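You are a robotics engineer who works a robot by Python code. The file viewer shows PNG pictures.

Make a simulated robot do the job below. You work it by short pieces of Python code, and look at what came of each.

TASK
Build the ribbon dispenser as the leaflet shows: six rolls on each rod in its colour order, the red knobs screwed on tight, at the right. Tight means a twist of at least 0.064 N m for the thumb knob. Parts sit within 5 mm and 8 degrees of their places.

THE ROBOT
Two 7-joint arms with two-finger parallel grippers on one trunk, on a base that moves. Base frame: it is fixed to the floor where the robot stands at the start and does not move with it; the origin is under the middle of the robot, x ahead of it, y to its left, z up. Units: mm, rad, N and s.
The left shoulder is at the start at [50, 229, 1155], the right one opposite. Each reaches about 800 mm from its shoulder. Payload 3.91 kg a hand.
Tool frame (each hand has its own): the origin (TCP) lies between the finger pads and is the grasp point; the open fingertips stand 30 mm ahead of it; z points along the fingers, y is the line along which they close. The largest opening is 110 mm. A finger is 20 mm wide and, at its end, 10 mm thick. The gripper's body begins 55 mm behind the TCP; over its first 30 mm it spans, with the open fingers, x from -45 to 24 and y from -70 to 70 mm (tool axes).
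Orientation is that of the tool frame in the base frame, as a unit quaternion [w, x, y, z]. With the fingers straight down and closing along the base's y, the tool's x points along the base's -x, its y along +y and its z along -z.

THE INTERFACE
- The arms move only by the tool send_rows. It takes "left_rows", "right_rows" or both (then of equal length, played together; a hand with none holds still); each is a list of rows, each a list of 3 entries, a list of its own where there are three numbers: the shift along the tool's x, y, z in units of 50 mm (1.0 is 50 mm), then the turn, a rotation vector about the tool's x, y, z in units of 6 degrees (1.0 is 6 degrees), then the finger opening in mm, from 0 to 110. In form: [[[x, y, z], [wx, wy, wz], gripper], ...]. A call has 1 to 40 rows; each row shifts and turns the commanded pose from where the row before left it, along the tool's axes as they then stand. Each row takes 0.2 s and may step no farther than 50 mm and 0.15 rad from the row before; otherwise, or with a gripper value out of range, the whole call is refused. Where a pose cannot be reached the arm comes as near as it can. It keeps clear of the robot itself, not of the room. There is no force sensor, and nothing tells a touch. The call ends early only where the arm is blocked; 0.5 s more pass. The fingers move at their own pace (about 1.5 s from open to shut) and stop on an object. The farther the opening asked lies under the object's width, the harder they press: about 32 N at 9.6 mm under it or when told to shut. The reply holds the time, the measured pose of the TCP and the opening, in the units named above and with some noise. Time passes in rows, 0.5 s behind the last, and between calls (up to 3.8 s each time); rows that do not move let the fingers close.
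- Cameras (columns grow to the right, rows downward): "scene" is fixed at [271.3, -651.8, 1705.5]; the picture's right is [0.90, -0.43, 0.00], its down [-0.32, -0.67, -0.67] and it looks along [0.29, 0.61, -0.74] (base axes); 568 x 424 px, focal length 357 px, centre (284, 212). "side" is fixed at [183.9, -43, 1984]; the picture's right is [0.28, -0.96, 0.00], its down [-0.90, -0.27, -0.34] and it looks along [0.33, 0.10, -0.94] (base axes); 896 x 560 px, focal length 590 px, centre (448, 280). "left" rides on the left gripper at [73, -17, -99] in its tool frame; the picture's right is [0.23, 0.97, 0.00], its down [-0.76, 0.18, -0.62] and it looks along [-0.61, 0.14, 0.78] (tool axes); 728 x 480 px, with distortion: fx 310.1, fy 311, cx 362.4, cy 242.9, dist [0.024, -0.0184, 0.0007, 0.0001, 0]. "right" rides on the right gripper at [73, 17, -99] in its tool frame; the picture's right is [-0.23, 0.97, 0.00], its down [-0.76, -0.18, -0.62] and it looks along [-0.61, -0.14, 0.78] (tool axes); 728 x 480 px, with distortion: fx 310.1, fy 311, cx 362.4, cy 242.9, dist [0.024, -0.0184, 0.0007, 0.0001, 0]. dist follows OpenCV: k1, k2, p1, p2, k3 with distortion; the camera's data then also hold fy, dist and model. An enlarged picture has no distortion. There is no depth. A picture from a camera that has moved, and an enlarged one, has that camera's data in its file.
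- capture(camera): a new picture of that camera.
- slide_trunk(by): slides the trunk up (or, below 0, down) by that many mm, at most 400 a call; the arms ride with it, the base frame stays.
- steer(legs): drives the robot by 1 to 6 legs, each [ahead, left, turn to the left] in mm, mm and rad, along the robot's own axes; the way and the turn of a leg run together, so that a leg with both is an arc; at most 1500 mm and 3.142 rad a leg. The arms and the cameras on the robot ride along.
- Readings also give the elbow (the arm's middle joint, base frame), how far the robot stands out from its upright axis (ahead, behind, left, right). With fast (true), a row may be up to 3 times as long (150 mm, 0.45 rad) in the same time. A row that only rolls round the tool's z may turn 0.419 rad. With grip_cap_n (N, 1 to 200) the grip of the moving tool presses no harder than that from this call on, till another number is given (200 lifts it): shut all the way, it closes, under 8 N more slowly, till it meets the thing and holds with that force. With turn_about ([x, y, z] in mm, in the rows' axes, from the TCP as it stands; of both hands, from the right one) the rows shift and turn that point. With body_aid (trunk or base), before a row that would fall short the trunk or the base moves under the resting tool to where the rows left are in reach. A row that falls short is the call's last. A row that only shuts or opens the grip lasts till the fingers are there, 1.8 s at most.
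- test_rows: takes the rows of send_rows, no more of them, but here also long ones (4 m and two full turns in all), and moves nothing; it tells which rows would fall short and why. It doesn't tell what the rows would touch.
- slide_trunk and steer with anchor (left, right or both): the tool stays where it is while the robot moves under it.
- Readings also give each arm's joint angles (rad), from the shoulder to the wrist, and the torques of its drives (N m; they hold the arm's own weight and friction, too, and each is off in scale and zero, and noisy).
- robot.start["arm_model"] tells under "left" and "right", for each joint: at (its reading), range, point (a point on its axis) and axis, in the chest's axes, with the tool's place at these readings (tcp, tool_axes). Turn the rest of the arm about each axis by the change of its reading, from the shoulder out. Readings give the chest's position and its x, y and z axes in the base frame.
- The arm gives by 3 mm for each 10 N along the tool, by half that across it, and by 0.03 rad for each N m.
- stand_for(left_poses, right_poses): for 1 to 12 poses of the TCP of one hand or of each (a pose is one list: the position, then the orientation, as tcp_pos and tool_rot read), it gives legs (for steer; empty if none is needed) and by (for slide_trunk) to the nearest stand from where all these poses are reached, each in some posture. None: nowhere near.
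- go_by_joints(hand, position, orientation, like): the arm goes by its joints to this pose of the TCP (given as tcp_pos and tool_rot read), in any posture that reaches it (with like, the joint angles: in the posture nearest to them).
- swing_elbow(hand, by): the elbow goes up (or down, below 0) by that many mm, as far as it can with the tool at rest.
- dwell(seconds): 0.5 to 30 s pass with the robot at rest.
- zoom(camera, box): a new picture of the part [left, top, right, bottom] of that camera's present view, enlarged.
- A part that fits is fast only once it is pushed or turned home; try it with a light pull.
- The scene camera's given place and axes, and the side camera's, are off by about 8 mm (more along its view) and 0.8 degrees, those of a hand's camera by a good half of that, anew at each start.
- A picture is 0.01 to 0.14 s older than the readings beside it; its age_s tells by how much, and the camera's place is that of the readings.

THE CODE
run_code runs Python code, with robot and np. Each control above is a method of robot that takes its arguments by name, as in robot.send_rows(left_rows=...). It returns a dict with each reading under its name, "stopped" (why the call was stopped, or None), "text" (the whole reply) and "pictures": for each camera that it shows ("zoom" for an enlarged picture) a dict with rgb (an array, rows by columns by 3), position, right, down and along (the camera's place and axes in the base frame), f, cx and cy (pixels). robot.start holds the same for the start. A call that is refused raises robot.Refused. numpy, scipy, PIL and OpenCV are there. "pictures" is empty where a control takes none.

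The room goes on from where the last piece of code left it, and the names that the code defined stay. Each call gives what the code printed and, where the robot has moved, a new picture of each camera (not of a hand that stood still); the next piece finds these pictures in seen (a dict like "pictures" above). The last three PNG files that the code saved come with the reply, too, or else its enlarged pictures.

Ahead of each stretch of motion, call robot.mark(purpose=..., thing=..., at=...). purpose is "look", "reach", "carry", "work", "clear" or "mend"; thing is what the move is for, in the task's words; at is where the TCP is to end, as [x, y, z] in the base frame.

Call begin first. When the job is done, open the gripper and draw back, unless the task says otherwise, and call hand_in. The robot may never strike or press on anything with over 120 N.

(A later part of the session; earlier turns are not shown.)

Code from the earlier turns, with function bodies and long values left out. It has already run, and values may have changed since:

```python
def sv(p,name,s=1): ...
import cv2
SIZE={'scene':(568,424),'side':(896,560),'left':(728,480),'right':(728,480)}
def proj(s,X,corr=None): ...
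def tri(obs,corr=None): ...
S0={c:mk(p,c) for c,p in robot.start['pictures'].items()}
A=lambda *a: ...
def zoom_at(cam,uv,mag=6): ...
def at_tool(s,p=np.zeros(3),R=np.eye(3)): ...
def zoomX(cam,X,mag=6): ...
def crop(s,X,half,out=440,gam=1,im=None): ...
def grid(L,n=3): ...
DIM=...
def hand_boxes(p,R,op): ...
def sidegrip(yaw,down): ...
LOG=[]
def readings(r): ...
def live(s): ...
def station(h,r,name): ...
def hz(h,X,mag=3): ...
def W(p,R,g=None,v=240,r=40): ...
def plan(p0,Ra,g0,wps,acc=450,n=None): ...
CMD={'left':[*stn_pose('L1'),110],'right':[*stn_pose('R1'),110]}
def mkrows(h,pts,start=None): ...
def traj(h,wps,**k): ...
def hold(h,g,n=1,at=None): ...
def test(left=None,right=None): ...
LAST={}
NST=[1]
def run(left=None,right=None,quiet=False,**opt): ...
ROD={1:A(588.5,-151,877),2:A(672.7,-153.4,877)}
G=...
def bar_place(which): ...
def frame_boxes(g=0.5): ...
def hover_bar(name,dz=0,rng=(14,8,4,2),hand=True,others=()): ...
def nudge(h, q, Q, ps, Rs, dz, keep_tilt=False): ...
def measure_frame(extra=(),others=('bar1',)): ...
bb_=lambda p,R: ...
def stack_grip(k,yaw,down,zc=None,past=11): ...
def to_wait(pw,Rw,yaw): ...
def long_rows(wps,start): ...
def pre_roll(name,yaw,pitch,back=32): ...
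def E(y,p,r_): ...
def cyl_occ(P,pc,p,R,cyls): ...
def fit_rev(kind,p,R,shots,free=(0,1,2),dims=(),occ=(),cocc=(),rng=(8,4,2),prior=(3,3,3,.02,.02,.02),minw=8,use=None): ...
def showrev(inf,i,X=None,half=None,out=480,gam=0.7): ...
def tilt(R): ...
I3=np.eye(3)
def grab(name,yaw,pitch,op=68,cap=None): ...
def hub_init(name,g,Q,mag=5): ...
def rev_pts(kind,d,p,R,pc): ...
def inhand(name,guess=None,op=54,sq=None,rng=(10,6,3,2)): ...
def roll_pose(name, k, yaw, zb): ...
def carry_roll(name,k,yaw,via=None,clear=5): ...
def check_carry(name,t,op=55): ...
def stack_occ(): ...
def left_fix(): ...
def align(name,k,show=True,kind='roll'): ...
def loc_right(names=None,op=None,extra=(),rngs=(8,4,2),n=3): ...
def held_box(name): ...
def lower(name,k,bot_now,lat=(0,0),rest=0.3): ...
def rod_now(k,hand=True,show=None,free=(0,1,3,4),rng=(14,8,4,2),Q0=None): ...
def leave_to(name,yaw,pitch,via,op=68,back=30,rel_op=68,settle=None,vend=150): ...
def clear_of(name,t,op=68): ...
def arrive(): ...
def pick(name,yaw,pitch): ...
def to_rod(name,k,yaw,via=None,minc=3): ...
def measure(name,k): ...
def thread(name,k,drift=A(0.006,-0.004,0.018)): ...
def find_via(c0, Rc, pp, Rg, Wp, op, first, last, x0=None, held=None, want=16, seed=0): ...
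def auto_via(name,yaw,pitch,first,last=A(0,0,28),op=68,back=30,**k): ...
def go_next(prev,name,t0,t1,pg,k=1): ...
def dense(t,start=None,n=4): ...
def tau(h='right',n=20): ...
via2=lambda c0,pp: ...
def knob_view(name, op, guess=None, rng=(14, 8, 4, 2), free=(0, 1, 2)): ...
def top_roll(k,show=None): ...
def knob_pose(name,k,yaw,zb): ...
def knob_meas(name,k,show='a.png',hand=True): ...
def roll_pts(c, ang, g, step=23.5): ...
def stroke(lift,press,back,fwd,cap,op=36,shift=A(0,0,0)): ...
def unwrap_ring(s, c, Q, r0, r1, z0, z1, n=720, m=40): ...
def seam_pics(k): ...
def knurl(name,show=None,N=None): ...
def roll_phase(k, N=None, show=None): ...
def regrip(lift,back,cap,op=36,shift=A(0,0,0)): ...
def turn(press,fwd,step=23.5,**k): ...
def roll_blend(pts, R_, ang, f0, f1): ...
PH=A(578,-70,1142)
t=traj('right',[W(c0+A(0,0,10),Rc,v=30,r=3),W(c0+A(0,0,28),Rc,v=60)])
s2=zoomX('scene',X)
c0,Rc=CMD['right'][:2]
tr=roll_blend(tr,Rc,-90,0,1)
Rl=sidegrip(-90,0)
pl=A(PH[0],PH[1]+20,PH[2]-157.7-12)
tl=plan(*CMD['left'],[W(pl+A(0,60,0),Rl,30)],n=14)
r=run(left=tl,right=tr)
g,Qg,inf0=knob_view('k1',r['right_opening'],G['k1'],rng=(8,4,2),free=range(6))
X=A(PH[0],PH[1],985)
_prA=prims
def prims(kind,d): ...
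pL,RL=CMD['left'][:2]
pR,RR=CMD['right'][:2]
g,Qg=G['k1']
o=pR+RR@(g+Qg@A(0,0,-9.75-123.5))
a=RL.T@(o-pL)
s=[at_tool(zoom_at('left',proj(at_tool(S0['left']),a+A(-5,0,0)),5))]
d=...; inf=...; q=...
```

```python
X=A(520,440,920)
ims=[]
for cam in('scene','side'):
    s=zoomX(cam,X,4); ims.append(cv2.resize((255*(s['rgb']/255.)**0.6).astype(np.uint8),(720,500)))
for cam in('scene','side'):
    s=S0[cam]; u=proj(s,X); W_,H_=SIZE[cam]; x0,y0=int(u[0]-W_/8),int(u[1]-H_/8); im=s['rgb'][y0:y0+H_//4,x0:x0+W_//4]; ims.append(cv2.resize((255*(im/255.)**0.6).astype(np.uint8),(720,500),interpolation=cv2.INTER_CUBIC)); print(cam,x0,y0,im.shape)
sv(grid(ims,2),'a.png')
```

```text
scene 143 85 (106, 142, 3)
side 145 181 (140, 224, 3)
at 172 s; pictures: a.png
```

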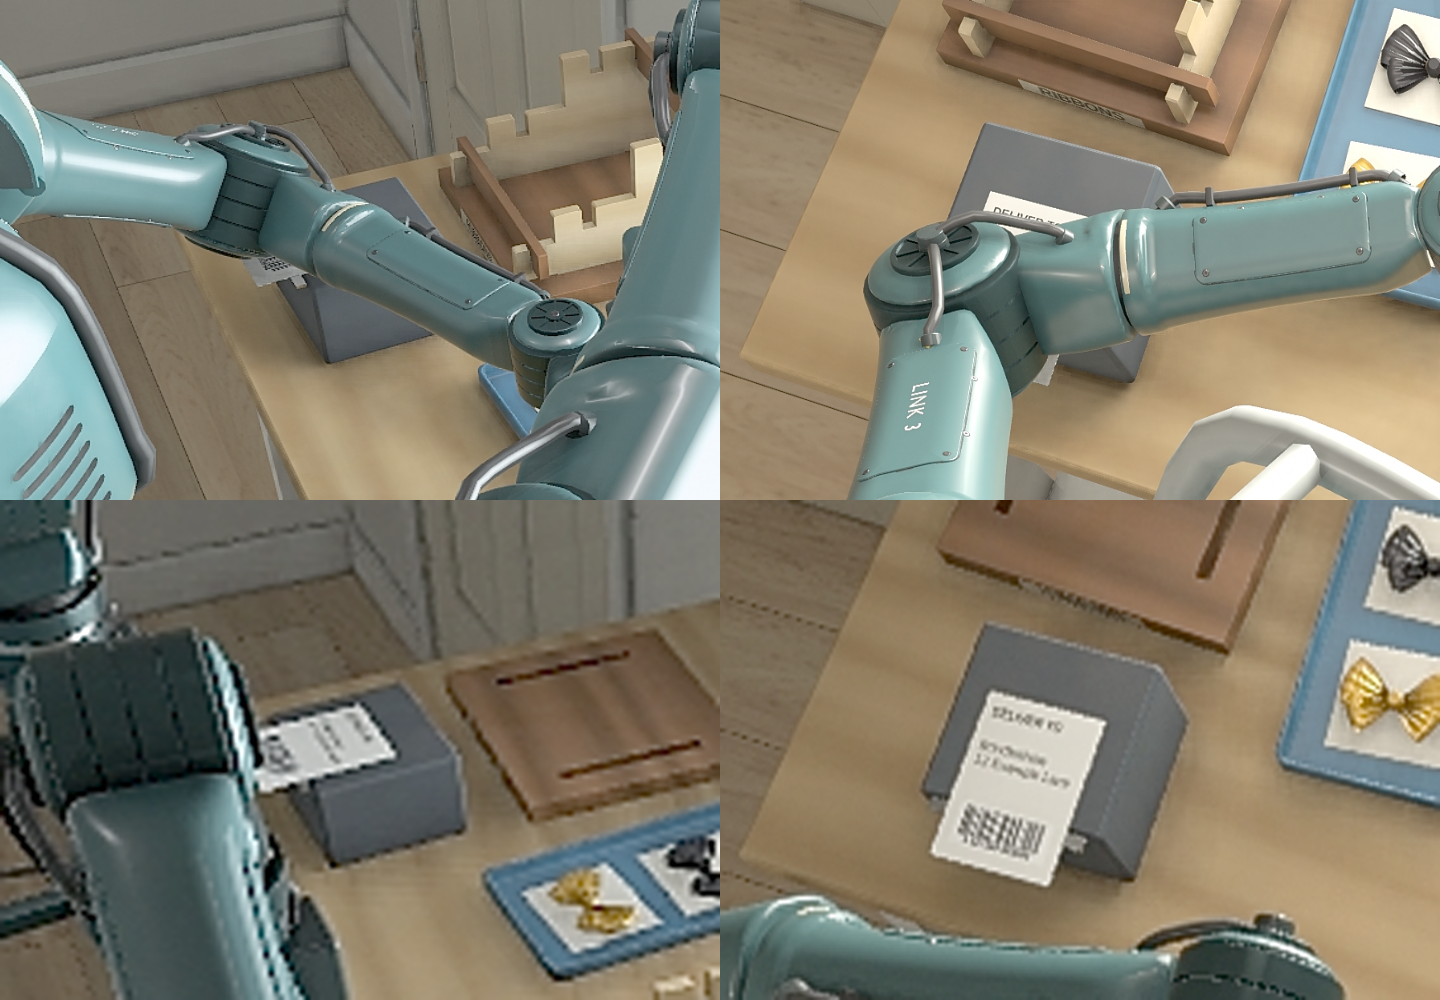

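```python
def px(cam,x,y): 
    return (143+x/720*142,85+y/500*106) if cam=='scene' else (145+x/720*224,181+y/500*140)
for nm,a,b in(('far left top',(402,183),(265,125)),('far right top',(455,255),(440,167)),('near right bottom',(333,364),(413,381)),('label near right',(256,293),(328,387)),('label far right',(398,256),(386,222)),('label far left',(358,199),(268,191))):
    print(nm,tri([(S0['scene'],px('scene',*a)),(S0['side'],px('side',*b))]))
s1=zoomX('scene',X,4); s2=zoomX('side',X,4)
def zp(s,x,y): return (x/720*s['rgb'].shape[1],y/500*s['rgb'].shape[0])
print('elbow cap',tri([(s1,zp(s1,262,142)),(s2,zp(s2,937-720,249))]))
print('wrist cap',tri([(s1,zp(s1,555,316)),(s2,zp(s2,1460-720,205))]))
print(LAST['left_elbow'],LAST['chest position'])
```

```text
far left top (array([578.15, 530.9 , 913.1 ]), [0.55, 0.55])
far right top (array([579.76, 411.68, 919.94]), [1.0, 1.0])
near right bottom (array([475.93, 409.03, 848.84]), [0.46, 0.46])
label near right (array([438.82, 429.26, 916.83]), [2.16, 2.16])
label far right (array([542.33, 433.68, 915.08]), [0.45, 0.45])
label far left (array([537.08, 507.11, 923.73]), [0.54, 0.54])
elbow cap (array([ 473.76,  480.81, 1002.8 ]), [1.06, 1.06])
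wrist cap (array([ 579.18,  203.94, 1001.33]), [1.26, 1.26])
[446.1, 472.0, 974.9] [151.6, 111.5, 1153.9]
at 172 s; pictures: 767_zoom.png, 768_zoom.png
```

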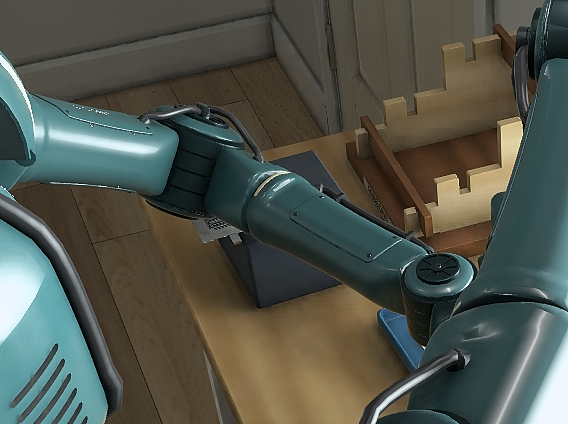

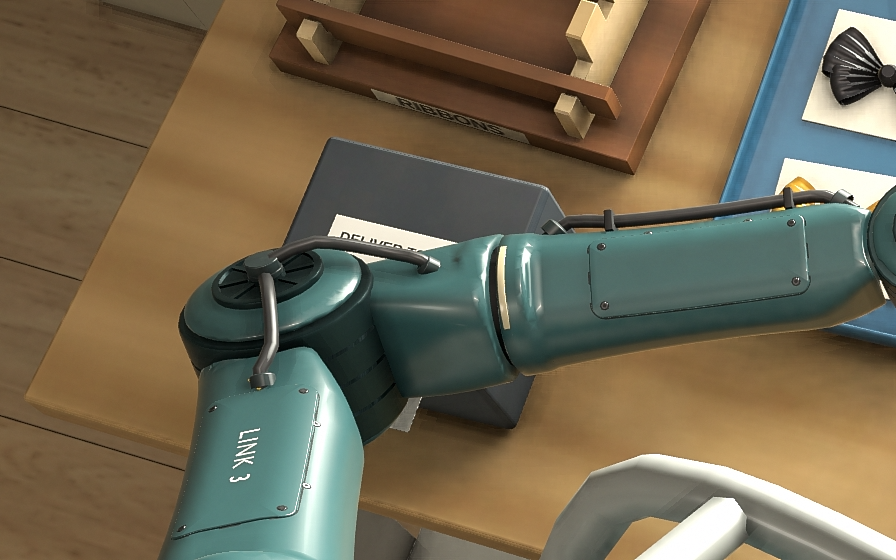

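```python
robot.mark(purpose='reach',thing="rod's lower end, to hold it for tightening the knob",at=pl.round(1).tolist())
r=readings(robot.swing_elbow(hand='left',by=70)); LAST.clear(); LAST.update(r); print(r['stopped'],r['left_elbow'],r['left_tcp_pos'],r['left_joint angles'],r['left_joint torques'],r['chest position'],r['right_tcp_pos'])
NST[0]+=1; station('left',r,'L%d'%NST[0])
def stub_view(a,show='a.png',Q=None,rng=(22,12,6,3,2)):
    s=[at_tool(zoom_at('left',proj(at_tool(S0['left']),a+A(-5,0,0)),4.5))]
    B=hand_boxes(np.zeros(3),I3,LAST['left_opening']+1)
    q,Q,d,inf=fit_rev('stub',a,CMD['left'][1].T if Q is None else Q,s,free=(0,1,2),rng=rng,occ=B[:1]+B[2:],prior=(4,4,4,.01,.01,.01),use=lambda s,P:(P[:,2]>-1)|(P[:,2]<-10))
    print('collar top in left tool',q,'pred',a,inf['n'],inf['mad'])
    if show: sv(showrev(inf,0,q+A(-4,0,0),36,700),show)
    return q
DIM['stub']['ls']=14.1
q=stub_view(A(16.5,1.4,78.9))
```

```text
None [461.0, 477.1, 1000.5] [581.3, 10.1, 972.4] [0.883, 0.672, -1.292, 1.798, 2.735, -0.36, 1.421] [10.39, 1.32, 6.17, 3.29, 0.38, -0.18, 0.0] [153.1, 111.8, 1155.6] [578.7, -70.1, 1140.6]
collar top in left tool [16.38  1.02 78.66] pred [16.5  1.4 78.9] [54] [0.4]
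at 173 s; pictures: scene, left, side, a.png
```

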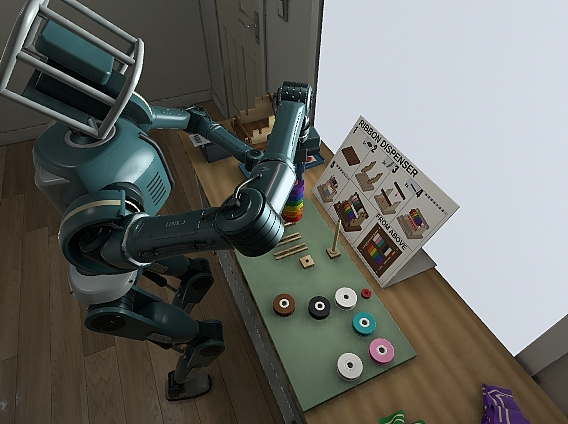

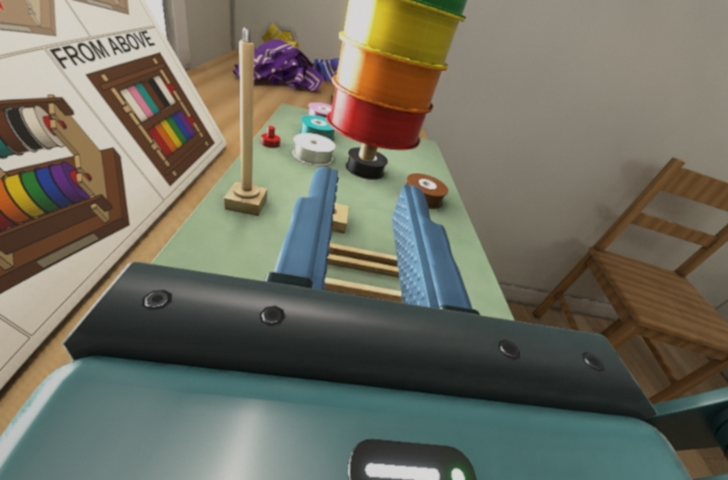

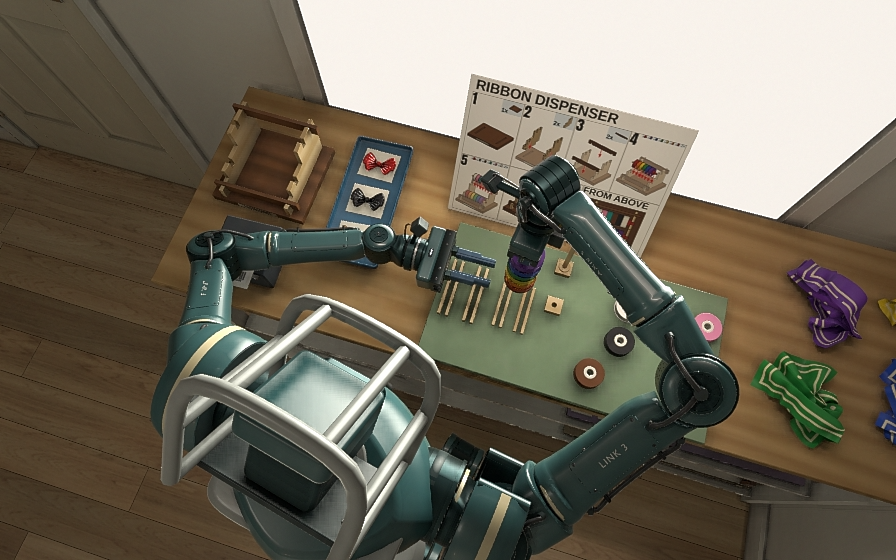

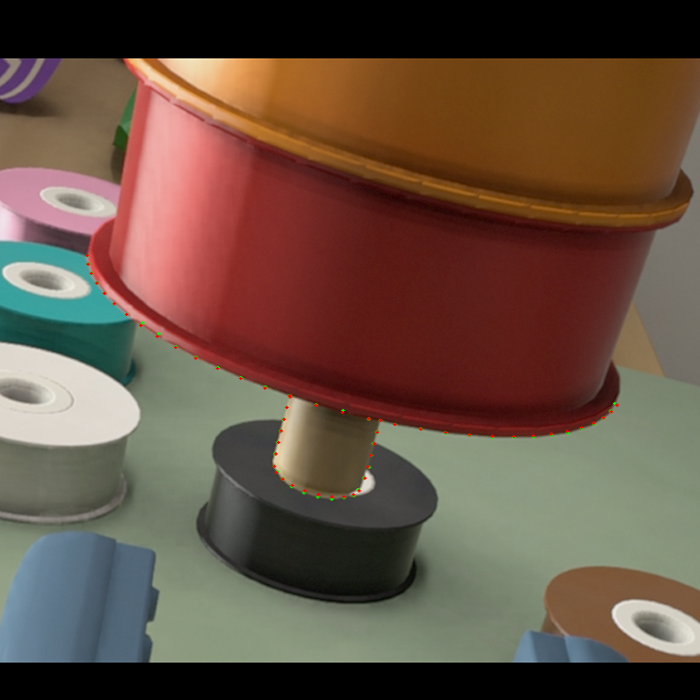

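```python
pL,RL=CMD['left'][:2]
t=traj('left',[W(pL+RL@A(-0.4,1.0,58.7),RL,30,v=110)])
r=run(left=t); print(r['left_elbow'])
q=stub_view(A(16.7,0,20))
```

```text
L76 t 173.8 pos [576.  -48.9 970.1] err [-1.  -0.2 -1.8] rot err [-0.11  0.11 -0.23] open 29.7 q [0.894, 0.492, -1.3, 1.707, 2.562, -0.29, 1.56] tau [12.07, 0.07, 5.94, 3.93, 0.3, 0.12, 0.05] chest z 1155.4
[477.5, 425.4, 983.7]
collar top in left tool [17.89 -3.22 20.13] pred [16.7  0.  20. ] [42] [0.25]
at 174 s; pictures: scene, left, side, a.png
```

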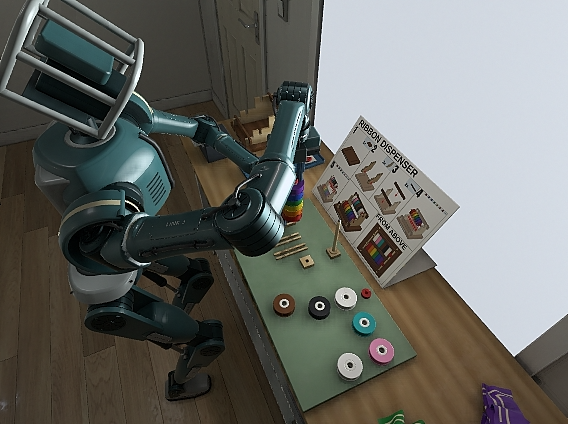

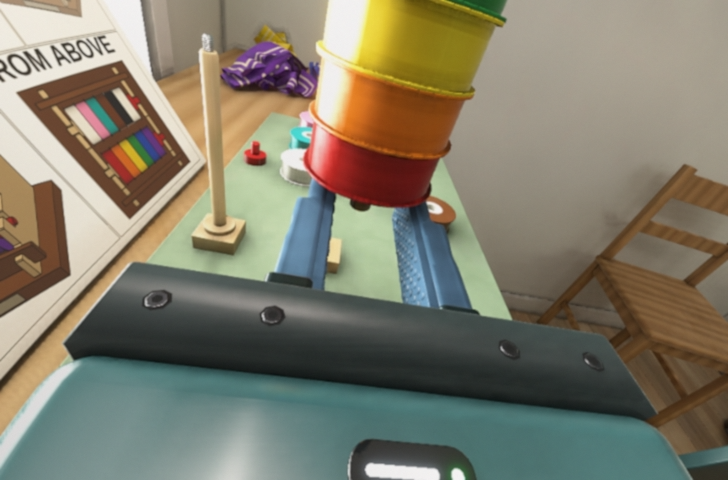

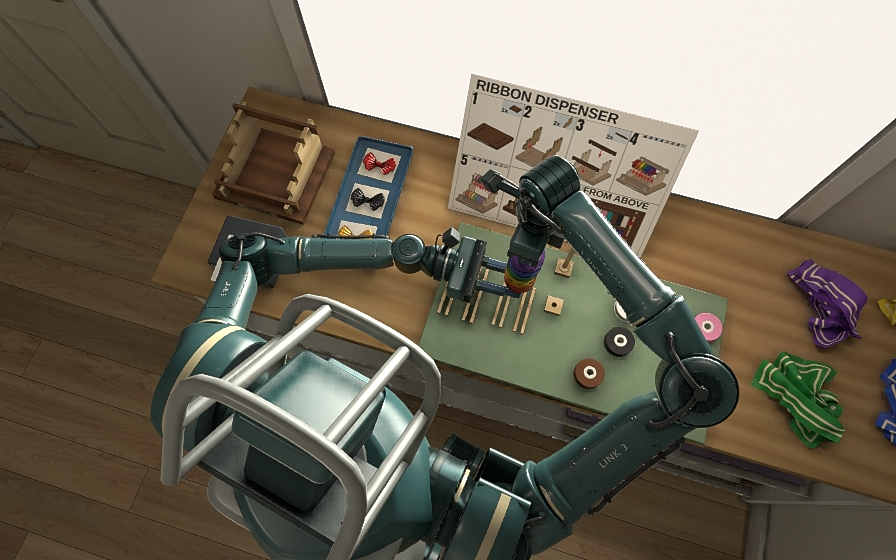

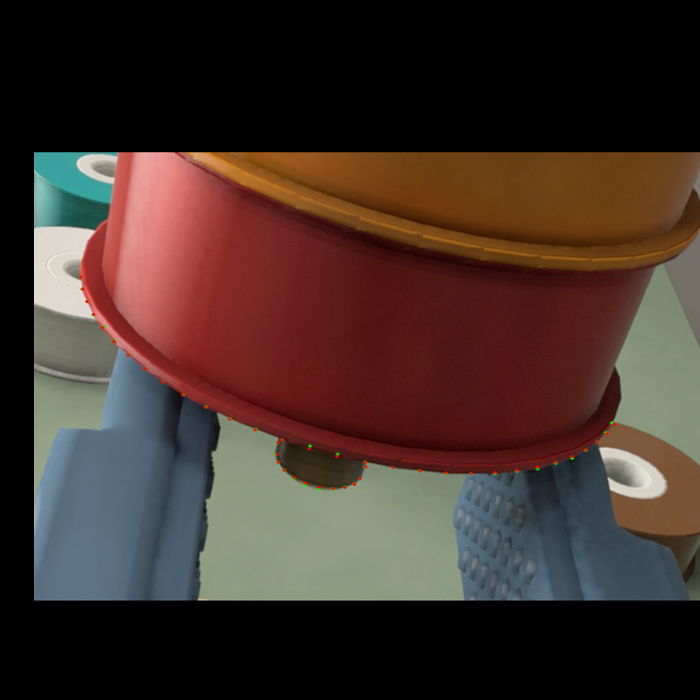

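```python
z0=np.mean([l['chest position'][2] for l in LOG[-3:]])
robot.mark(purpose='reach',thing="rod's lower end, to hold it for tightening the knob",at=(CMD['left'][0]+A(3,0,41)).round(1).tolist())
r=readings(robot.slide_trunk(by=40)); LAST.clear(); LAST.update(r); print(r['stopped'],z0,r['chest position'],r['left_elbow'],r['left_tcp_pos'],r['right_tcp_pos'],r['left_joint torques'],r['left_joint angles'])
NST[0]+=1
for h in('left','right'):
    CMD[h][0]=CMD[h][0]+A(0,0,40); station(h,r,h[0].upper()+str(NST[0]))
q=stub_view(A(17.9,-3.2,20.1),rng=(12,6,3,2))
```

```text
None 1154.9666666666667 [152.1, 110.4, 1195.6] [475.1, 427.3, 1020.9] [576.0, -48.3, 1011.1] [578.3, -69.4, 1182.3] [11.94, -0.07, 6.21, 4.46, 0.41, 0.13, 0.04] [0.881, 0.49, -1.285, 1.71, 2.517, -0.293, 1.597]
collar top in left tool [17.22 -2.96 20.13] pred [17.9 -3.2 20.1] [42] [0.25]
at 175 s; pictures: scene, right, left, side, a.png
```

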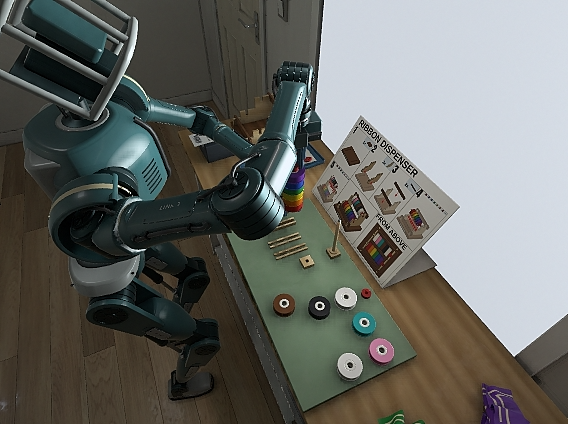

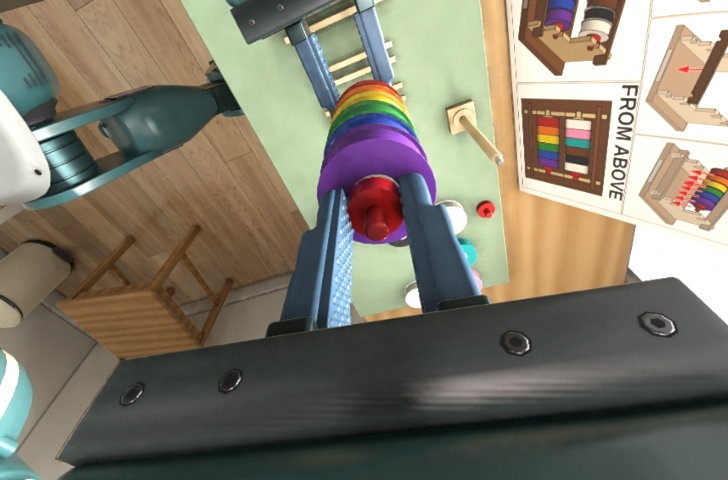

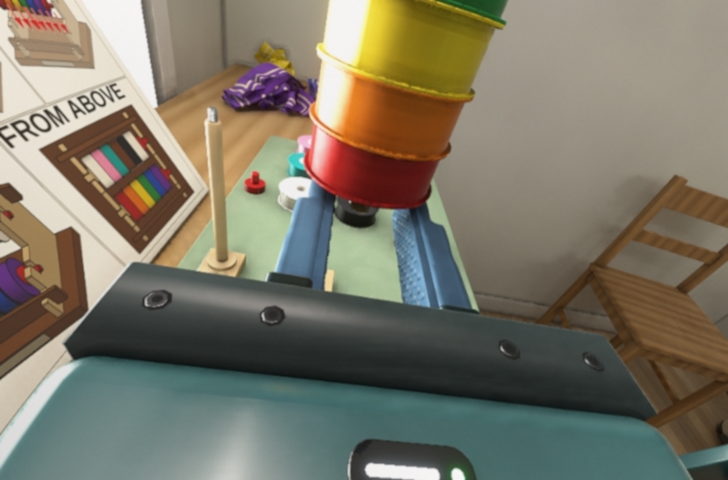

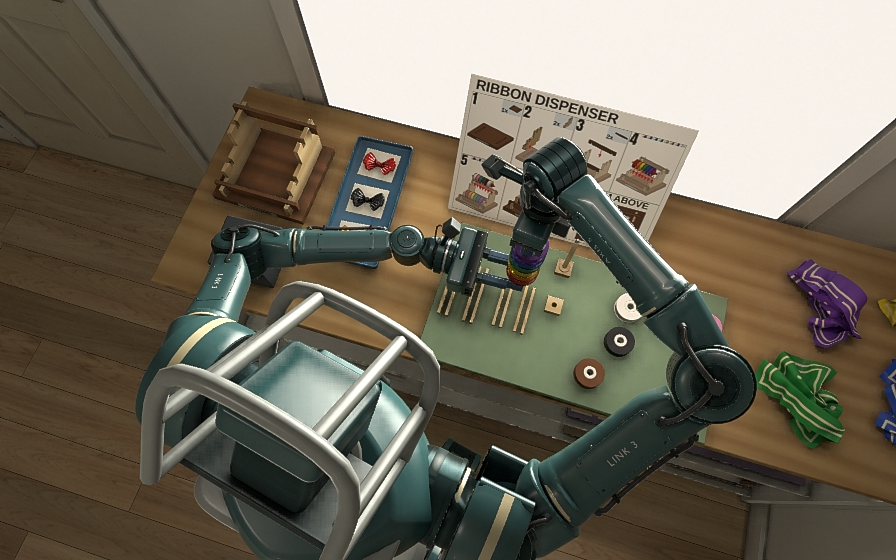

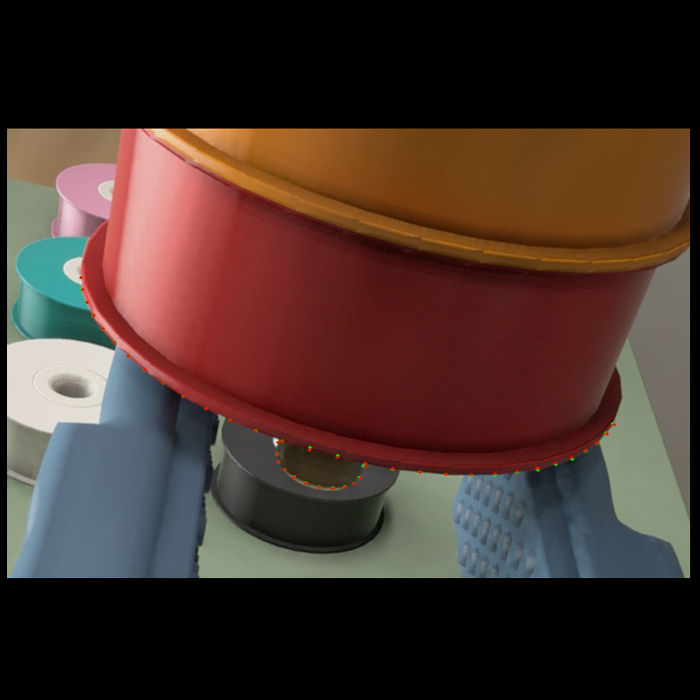

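```python
g,Qg,inf0=knob_view('k1',LAST['right_opening'],G['k1'],rng=(8,4,2),free=range(6)); G['k1']=(g,Qg); print(LAST['right_opening'])
knurl('k1',N=24); sv(showrev(inf0,0,half=22),'a.png')
```

```text
knob in tool [-0.94 -0.09 20.9 ] d [-0.04 -0.02  0.07] axis [-0.43 -0.19] [50] [0.38]
23.3
knurl (count, amp, phase deg) [(24, np.float64(0.15), 7.1), (24, np.float64(0.125), 7.37), (24, np.float64(0.152), 7.13), (24, np.float64(0.123), 7.39)]
at 175 s; pictures: a.png
```

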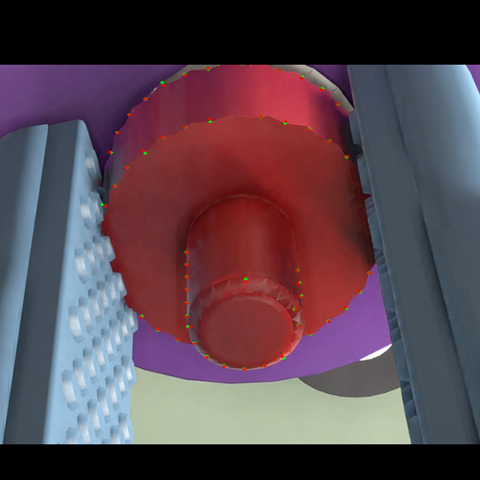

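```python
pL,RL=CMD['left'][:2]
t=traj('left',[W(pL+RL@A(0.3,-3.2,0),RL,22,v=30)])
r=run(left=t); print(r['left_elbow'])
q=stub_view(A(17,0,20.1),rng=(16,8,4,2))
```

```text
L78 t 175.8 pos [ 580.4  -49.6 1010.9] err [ 0.2 -0.9 -1.3] rot err [-0.    0.11 -0.11] open 21.9 q [0.881, 0.485, -1.278, 1.695, 2.52, -0.307, 1.595] tau [11.03, -0.44, 6.17, 3.92, 0.28, 0.11, 0.02] chest z 1195.7
[476.2, 422.0, 1019.2]
collar top in left tool [17.75  0.86 20.09] pred [17.   0.  20.1] [43] [0.24]
at 176 s; pictures: scene, left, side, a.png
```

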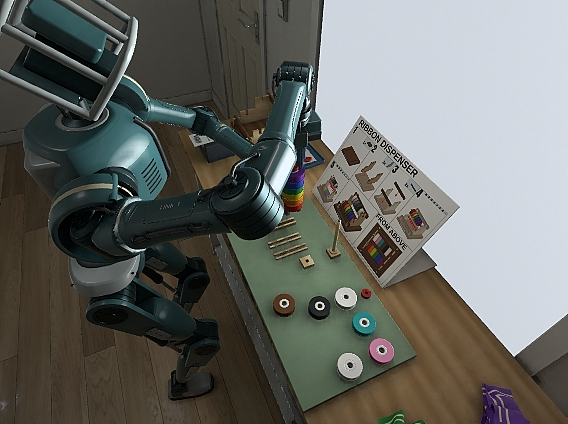

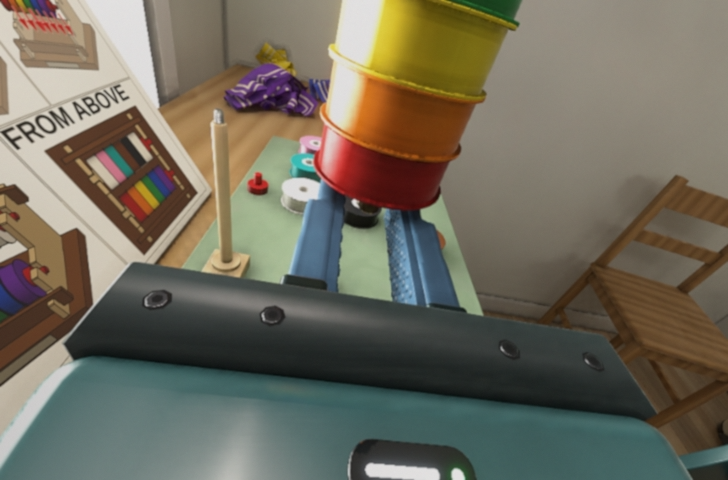

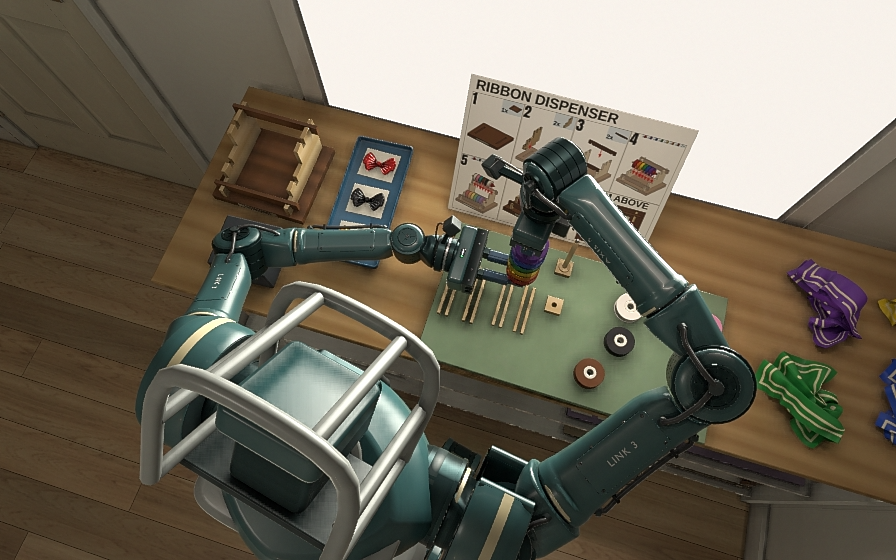

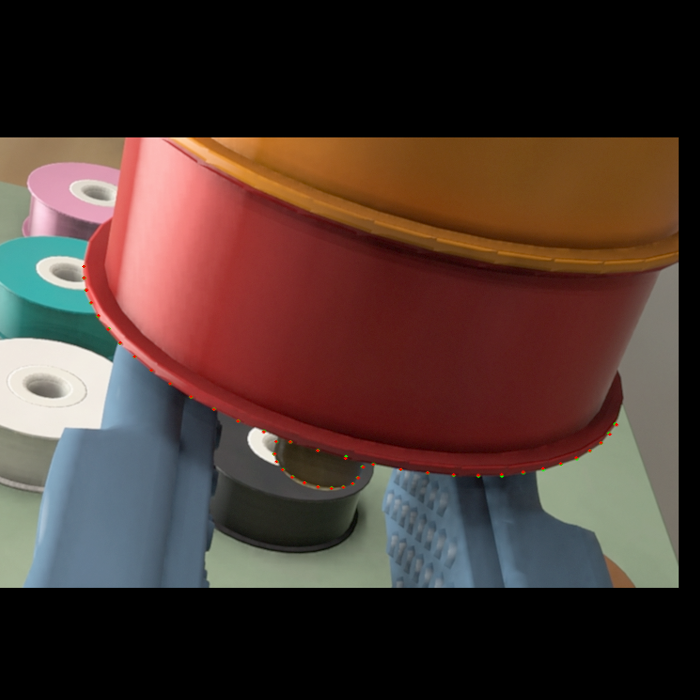

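```python
def phases(name,show=None):
    op=LAST['right_opening']; g,Qg,inf0=knob_view(name,op,G[name],rng=(8,4,2),free=range(6)); G[name]=(g,Qg)
    DIM['roll']['sq']=0.; a=g+Qg@A(0,0,-13.8); s=[at_tool(zoom_at('right',proj(at_tool(S0['right']),a),2.8))]; B=hand_boxes(np.zeros(3),I3,op+1)
    q,Q,_,inf1=fit_rev('roll',a,Qg,s,free=range(6),occ=B[:1]+B[2:],cocc=[(g,Qg,[(-10.5,0.5,13.5),(0,14.5,5.6)])],rng=(14,8,4,2),prior=(3,3,3,.004,.004,.004),use=lambda s,P:P[:,2]>-3)
    z=Q[:,2]; x=A(1,0,0)-z*z[0]; x/=np.linalg.norm(x); Q=np.stack([x,np.cross(z,x),z],1)
    s=at_tool(zoom_at('right',proj(at_tool(S0['right']),q+A(14,0,0)),5))
    im=unwrap_ring(s,q,Q,26.8,28.8,0,0,n=720,m=41).astype(float); im=np.roll(im,120,1)[:,:240]
    im=cv2.GaussianBlur(im,(0,0),1.2); d=np.linalg.norm(np.gradient(im,axis=0),axis=2)**4
    e=(d[3:-3]*np.arange(3,38)[:,None]).sum(0)/d[3:-3].sum(0); an=np.radians(np.arange(240)*0.5-60); e=e-np.polyval(np.polyfit(an,e,4),an); w=np.hanning(240)
    F=(w*e*np.exp(-1j*34*an)).sum()/w.sum(); ph=(-np.degrees(np.angle(F))/34)%(360/34)
    o=knurl(name,N=24); print('   roll under knob',q-g,'| roll phase in hand %.2f (amp %.3f)'%(ph,abs(F)*0.1),'| knurl %.2f'%(o[0][2]%15))
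    PIC.append(cv2.resize(im.astype(np.uint8),None,fx=4,fy=4)); return ph
PIC=[]
robot.mark(purpose='work',thing='red knob',at=CMD['right'][0].round(1).tolist())
r=run(left=hold('left',0),grip_cap_n=18)
phases('k1')
r=turn(0,100.6,step=17); print(r['left_opening'],r['left_joint torques']); phases('k1')
q=stub_view(A(17.5,0,20.1),rng=(16,8,4,2)); sv(np.vstack(PIC),'b.png')
```

```text
L79 t 177.0 pos [ 580.2  -49.7 1010.6] err [ 0.  -1.  -1.6] rot err [-0.11  0.11 -0.  ] open 8.9 q [0.88, 0.485, -1.278, 1.696, 2.517, -0.3, 1.595] tau [11.63, -0.72, 6.29, 3.71, 0.36, 0.16, 0.01] chest z 1195.7
knob in tool [-0.88 -0.06 20.78] d [ 0.06  0.04 -0.12] axis [-0.39 -0.19] [52] [0.42]
knurl (count, amp, phase deg) [(24, np.float64(0.149), 7.2), (24, np.float64(0.138), 7.4), (24, np.float64(0.15), 7.21), (24, np.float64(0.138), 7.4)]
   roll under knob [ 0.07  0.86 13.72] | roll phase in hand 5.82 (amp 0.038) | knurl 7.20
R80 t 178.9 pos [ 578.3  -69.7 1182.7] err [0.3 0.3 0.7] rot err [ 0.08 -0.24 -0.04] open 23.3 q [2.246, 0.494, -1.923, 1.618, -0.99, 1.55, 1.183] tau [12.84, -0.44, 4.91, -2.76, 0.27, 0.08, 0.04] chest z 1195.8
[2.094, -4.363]
8.9 [11.47, 0.12, 6.65, 3.29, 0.38, 0.43, 0.04]
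knob in tool [-0.57  0.01 20.18] d [ 0.31  0.07 -0.6 ] axis [-0.73 -0.19] [52] [0.23]
knurl (count, amp, phase deg) [(24, np.float64(0.152), 7.3), (24, np.float64(0.097), -6.46), (24, np.float64(0.152), 7.3), (24, np.float64(0.096), -6.47)]
   roll under knob [-0.12  0.84 14.13] | roll phase in hand 4.09 (amp 0.032) | knurl 7.30
collar top in left tool [17.13  1.16 20.86] pred [17.5  0.  20.1] [33] [0.44]
at 179 s; pictures: scene, right, left, side, a.png, b.png
```

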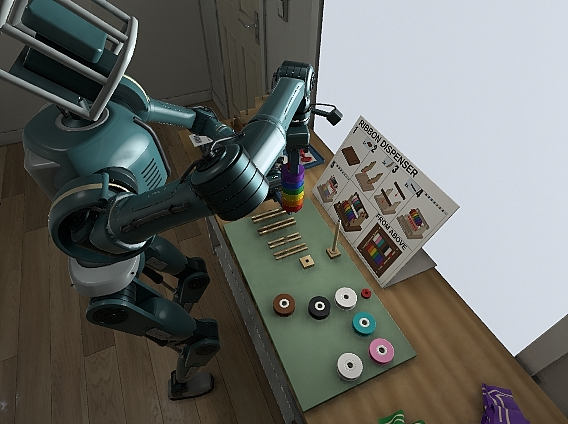

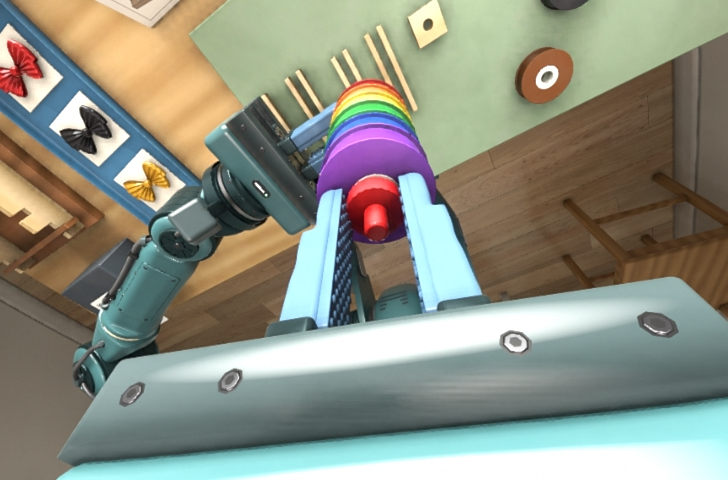

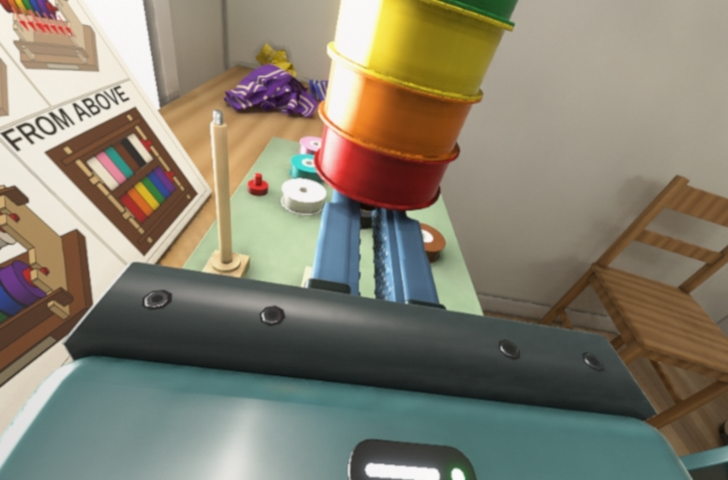

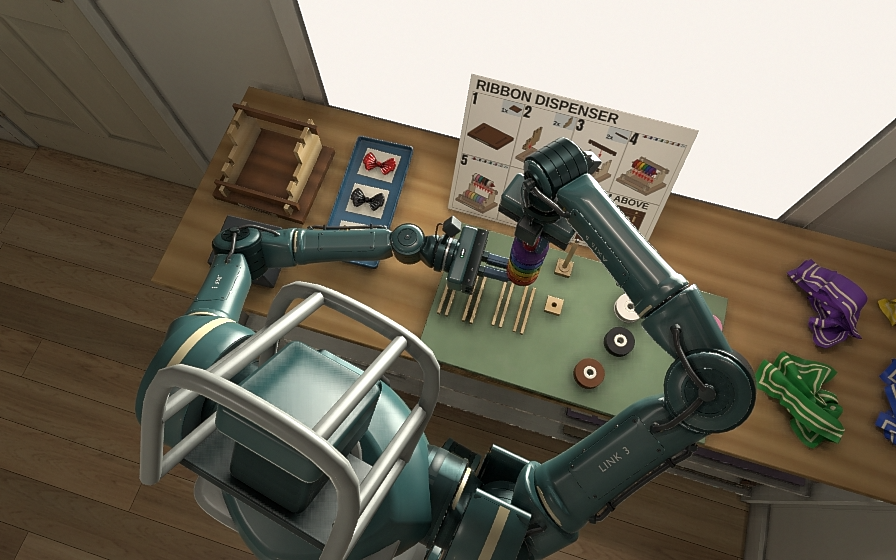

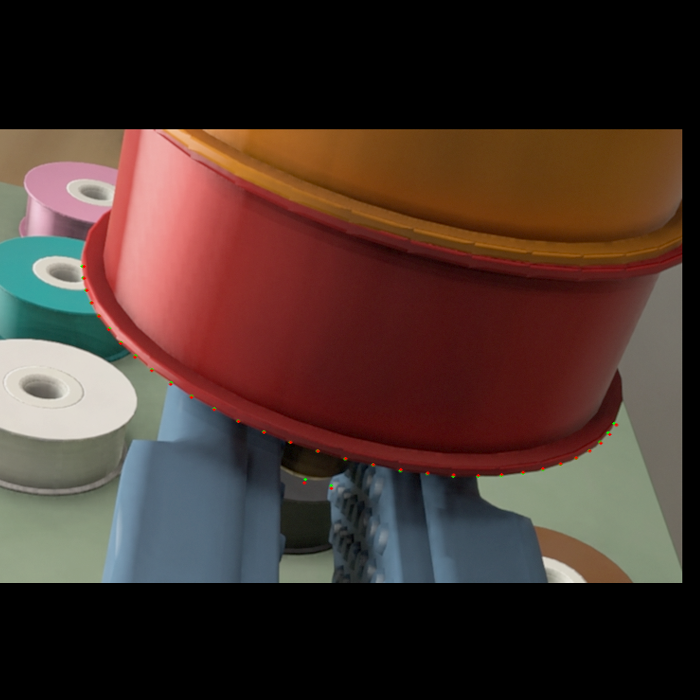

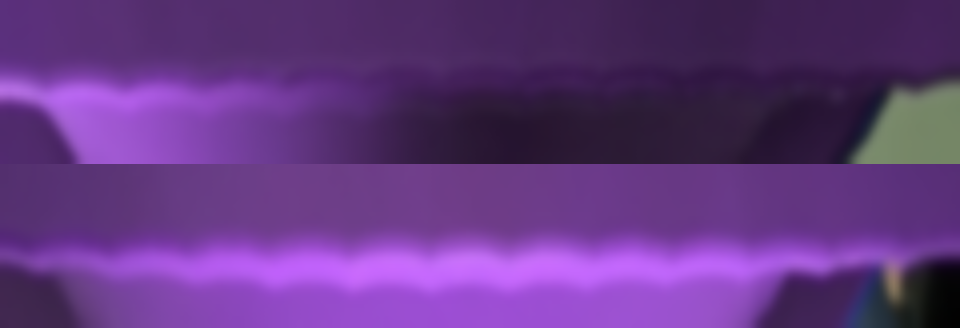

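```python
Z7=np.array([l['right_joint torques'][6] for l in LOG if 'right_joint torques' in l][:-1]); print('zero',Z7[-45:].mean(),Z7[-45:].std())
r=run(left=hold('left',0),grip_cap_n=28); T7=[r['right_joint torques'][6]]; print('before',T7)
r=turn(0,47.6,step=12); T7=[r['right_joint torques'][6]]
for i in range(3):
    r2=readings(robot.dwell(seconds=0.5)); T7.append(r2['right_joint torques'][6])
print('wrist torque',T7,np.mean(T7)-Z7[-45:].mean(),r2['left_opening'],r2['right_opening']); phases('k1'); sv(np.vstack(PIC),'b.png')
```

```text
zero -0.03222222222222223 0.03620244859053898
L81 t 179.9 pos [ 579.1  -49.  1010.3] err [-1.1 -0.3 -1.9] rot err [ 0.06 -0.06 -0.06] open 8.7 q [0.883, 0.489, -1.283, 1.7, 2.515, -0.298, 1.599] tau [11.43, -0.46, 7.06, 2.93, 0.43, 0.3, 0.06] chest z 1195.8
before [-0.07]
R82 t 181.3 pos [ 577.8  -69.3 1182.6] err [-0.2  0.7  0.6] rot err [-0.03 -0.25 -0.13] open 23.3 q [2.34, 0.457, -2.056, 1.623, -0.902, 1.473, 1.967] tau [12.58, -0.54, 4.4, -3.29, 0.38, 0.41, 0.01] chest z 1195.2
[1.396, -5.061]
wrist torque [0.01, -0.02, -0.01, -0.03] 0.019722222222222228 8.7 23.3
knob in tool [-0.8  -0.04 20.65] d [-0.23 -0.05  0.47] axis [-0.8  -0.07] [49] [0.43]
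knurl (count, amp, phase deg) [(24, np.float64(0.143), 7.47), (24, np.float64(0.096), -6.42), (24, np.float64(0.145), 7.46), (24, np.float64(0.096), -6.41)]
   roll under knob [ 0.13  0.88 13.8 ] | roll phase in hand 6.09 (amp 0.022) | knurl 7.47
at 183 s; pictures: scene, right, left, side, b.png
```

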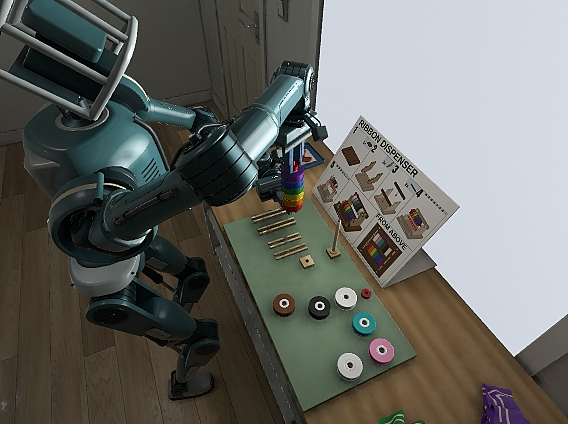

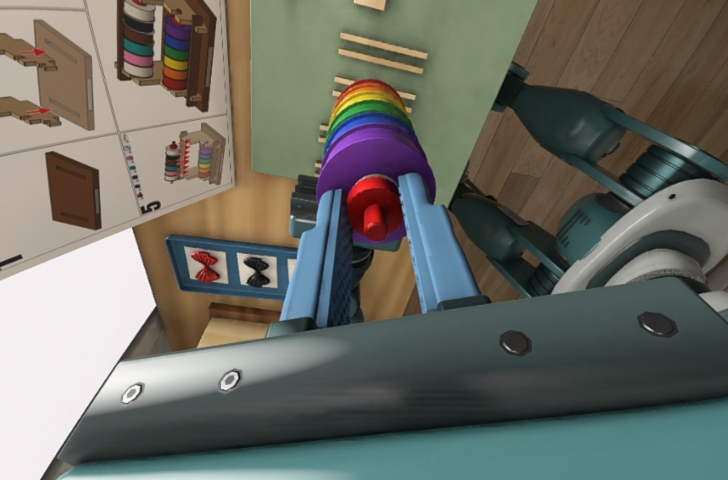

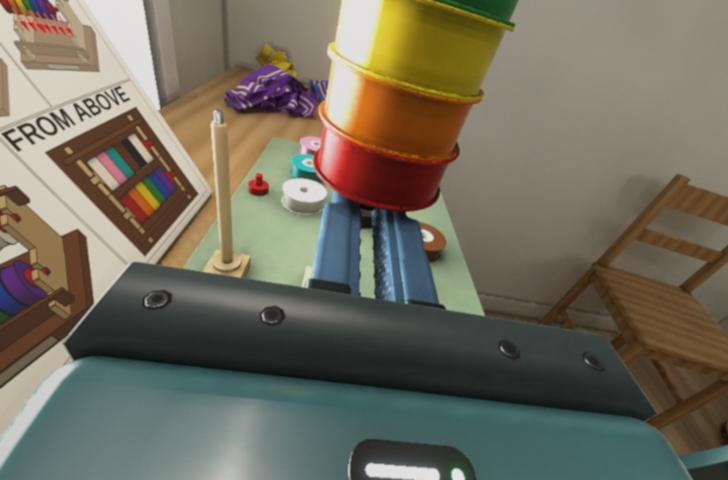

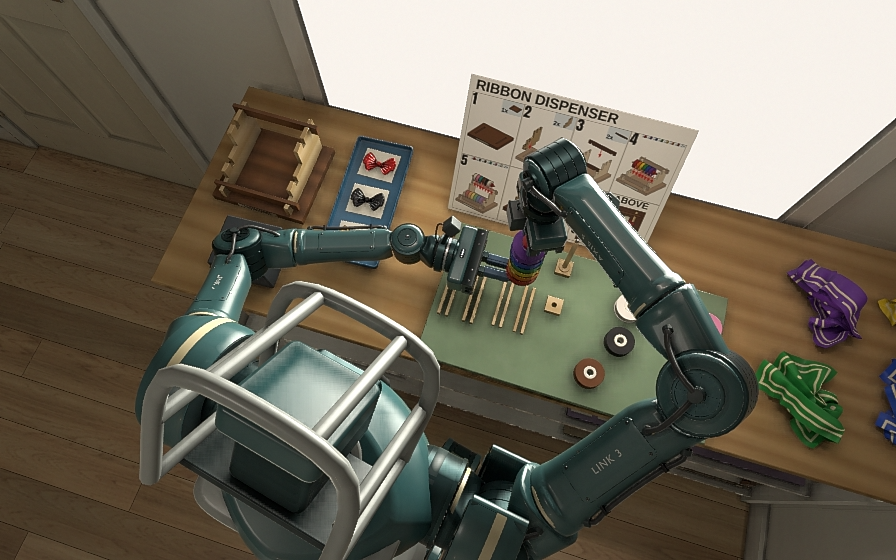

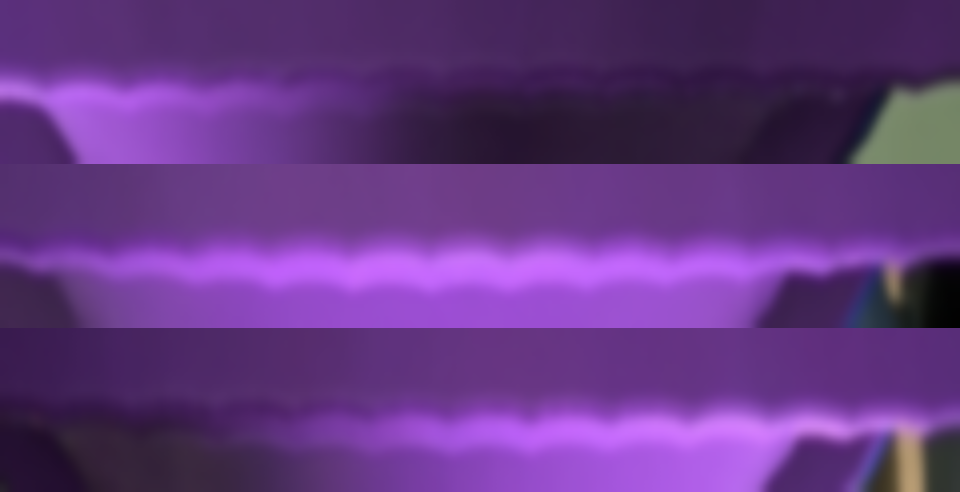

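```python
r=run(left=hold('left',0),grip_cap_n=200,quiet=True); print(r['left_opening'])
r=turn(0,37,step=10,grip_cap_n=8); print(r['left_opening'],r['left_joint torques']); phases('k1'); sv(np.vstack(PIC),'b.png')
q=stub_view(A(17.5,0.5,20.5),rng=(16,8,4,2))
```

```text
8.7
R84 t 184.7 pos [ 578.3  -68.6 1181.6] err [ 0.3  1.4 -0.4] rot err [-0.02 -0.16 -0.2 ] open 23.6 q [2.407, 0.417, -2.161, 1.614, -0.822, 1.415, 2.557] tau [11.59, -0.65, 3.85, -3.69, 0.33, 0.27, 0.02] chest z 1195.2
[0.698, -5.76]
8.7 [12.34, -0.2, 6.65, 4.01, 0.39, 0.37, 0.03]
knob in tool [-1.    0.07 20.92] d [-0.2   0.11  0.27] axis [-1.16  0.35] [57] [0.38]
knurl (count, amp, phase deg) [(24, np.float64(0.145), -6.81), (24, np.float64(0.049), 5.68), (24, np.float64(0.143), -6.8), (24, np.float64(0.048), 5.7)]
   roll under knob [ 0.3   0.64 13.88] | roll phase in hand 6.94 (amp 0.018) | knurl 8.19
collar top in left tool [16.03  0.38 22.97] pred [17.5  0.5 20.5] [32] [0.2]
at 185 s; pictures: scene, right, left, side, b.png, a.png
```

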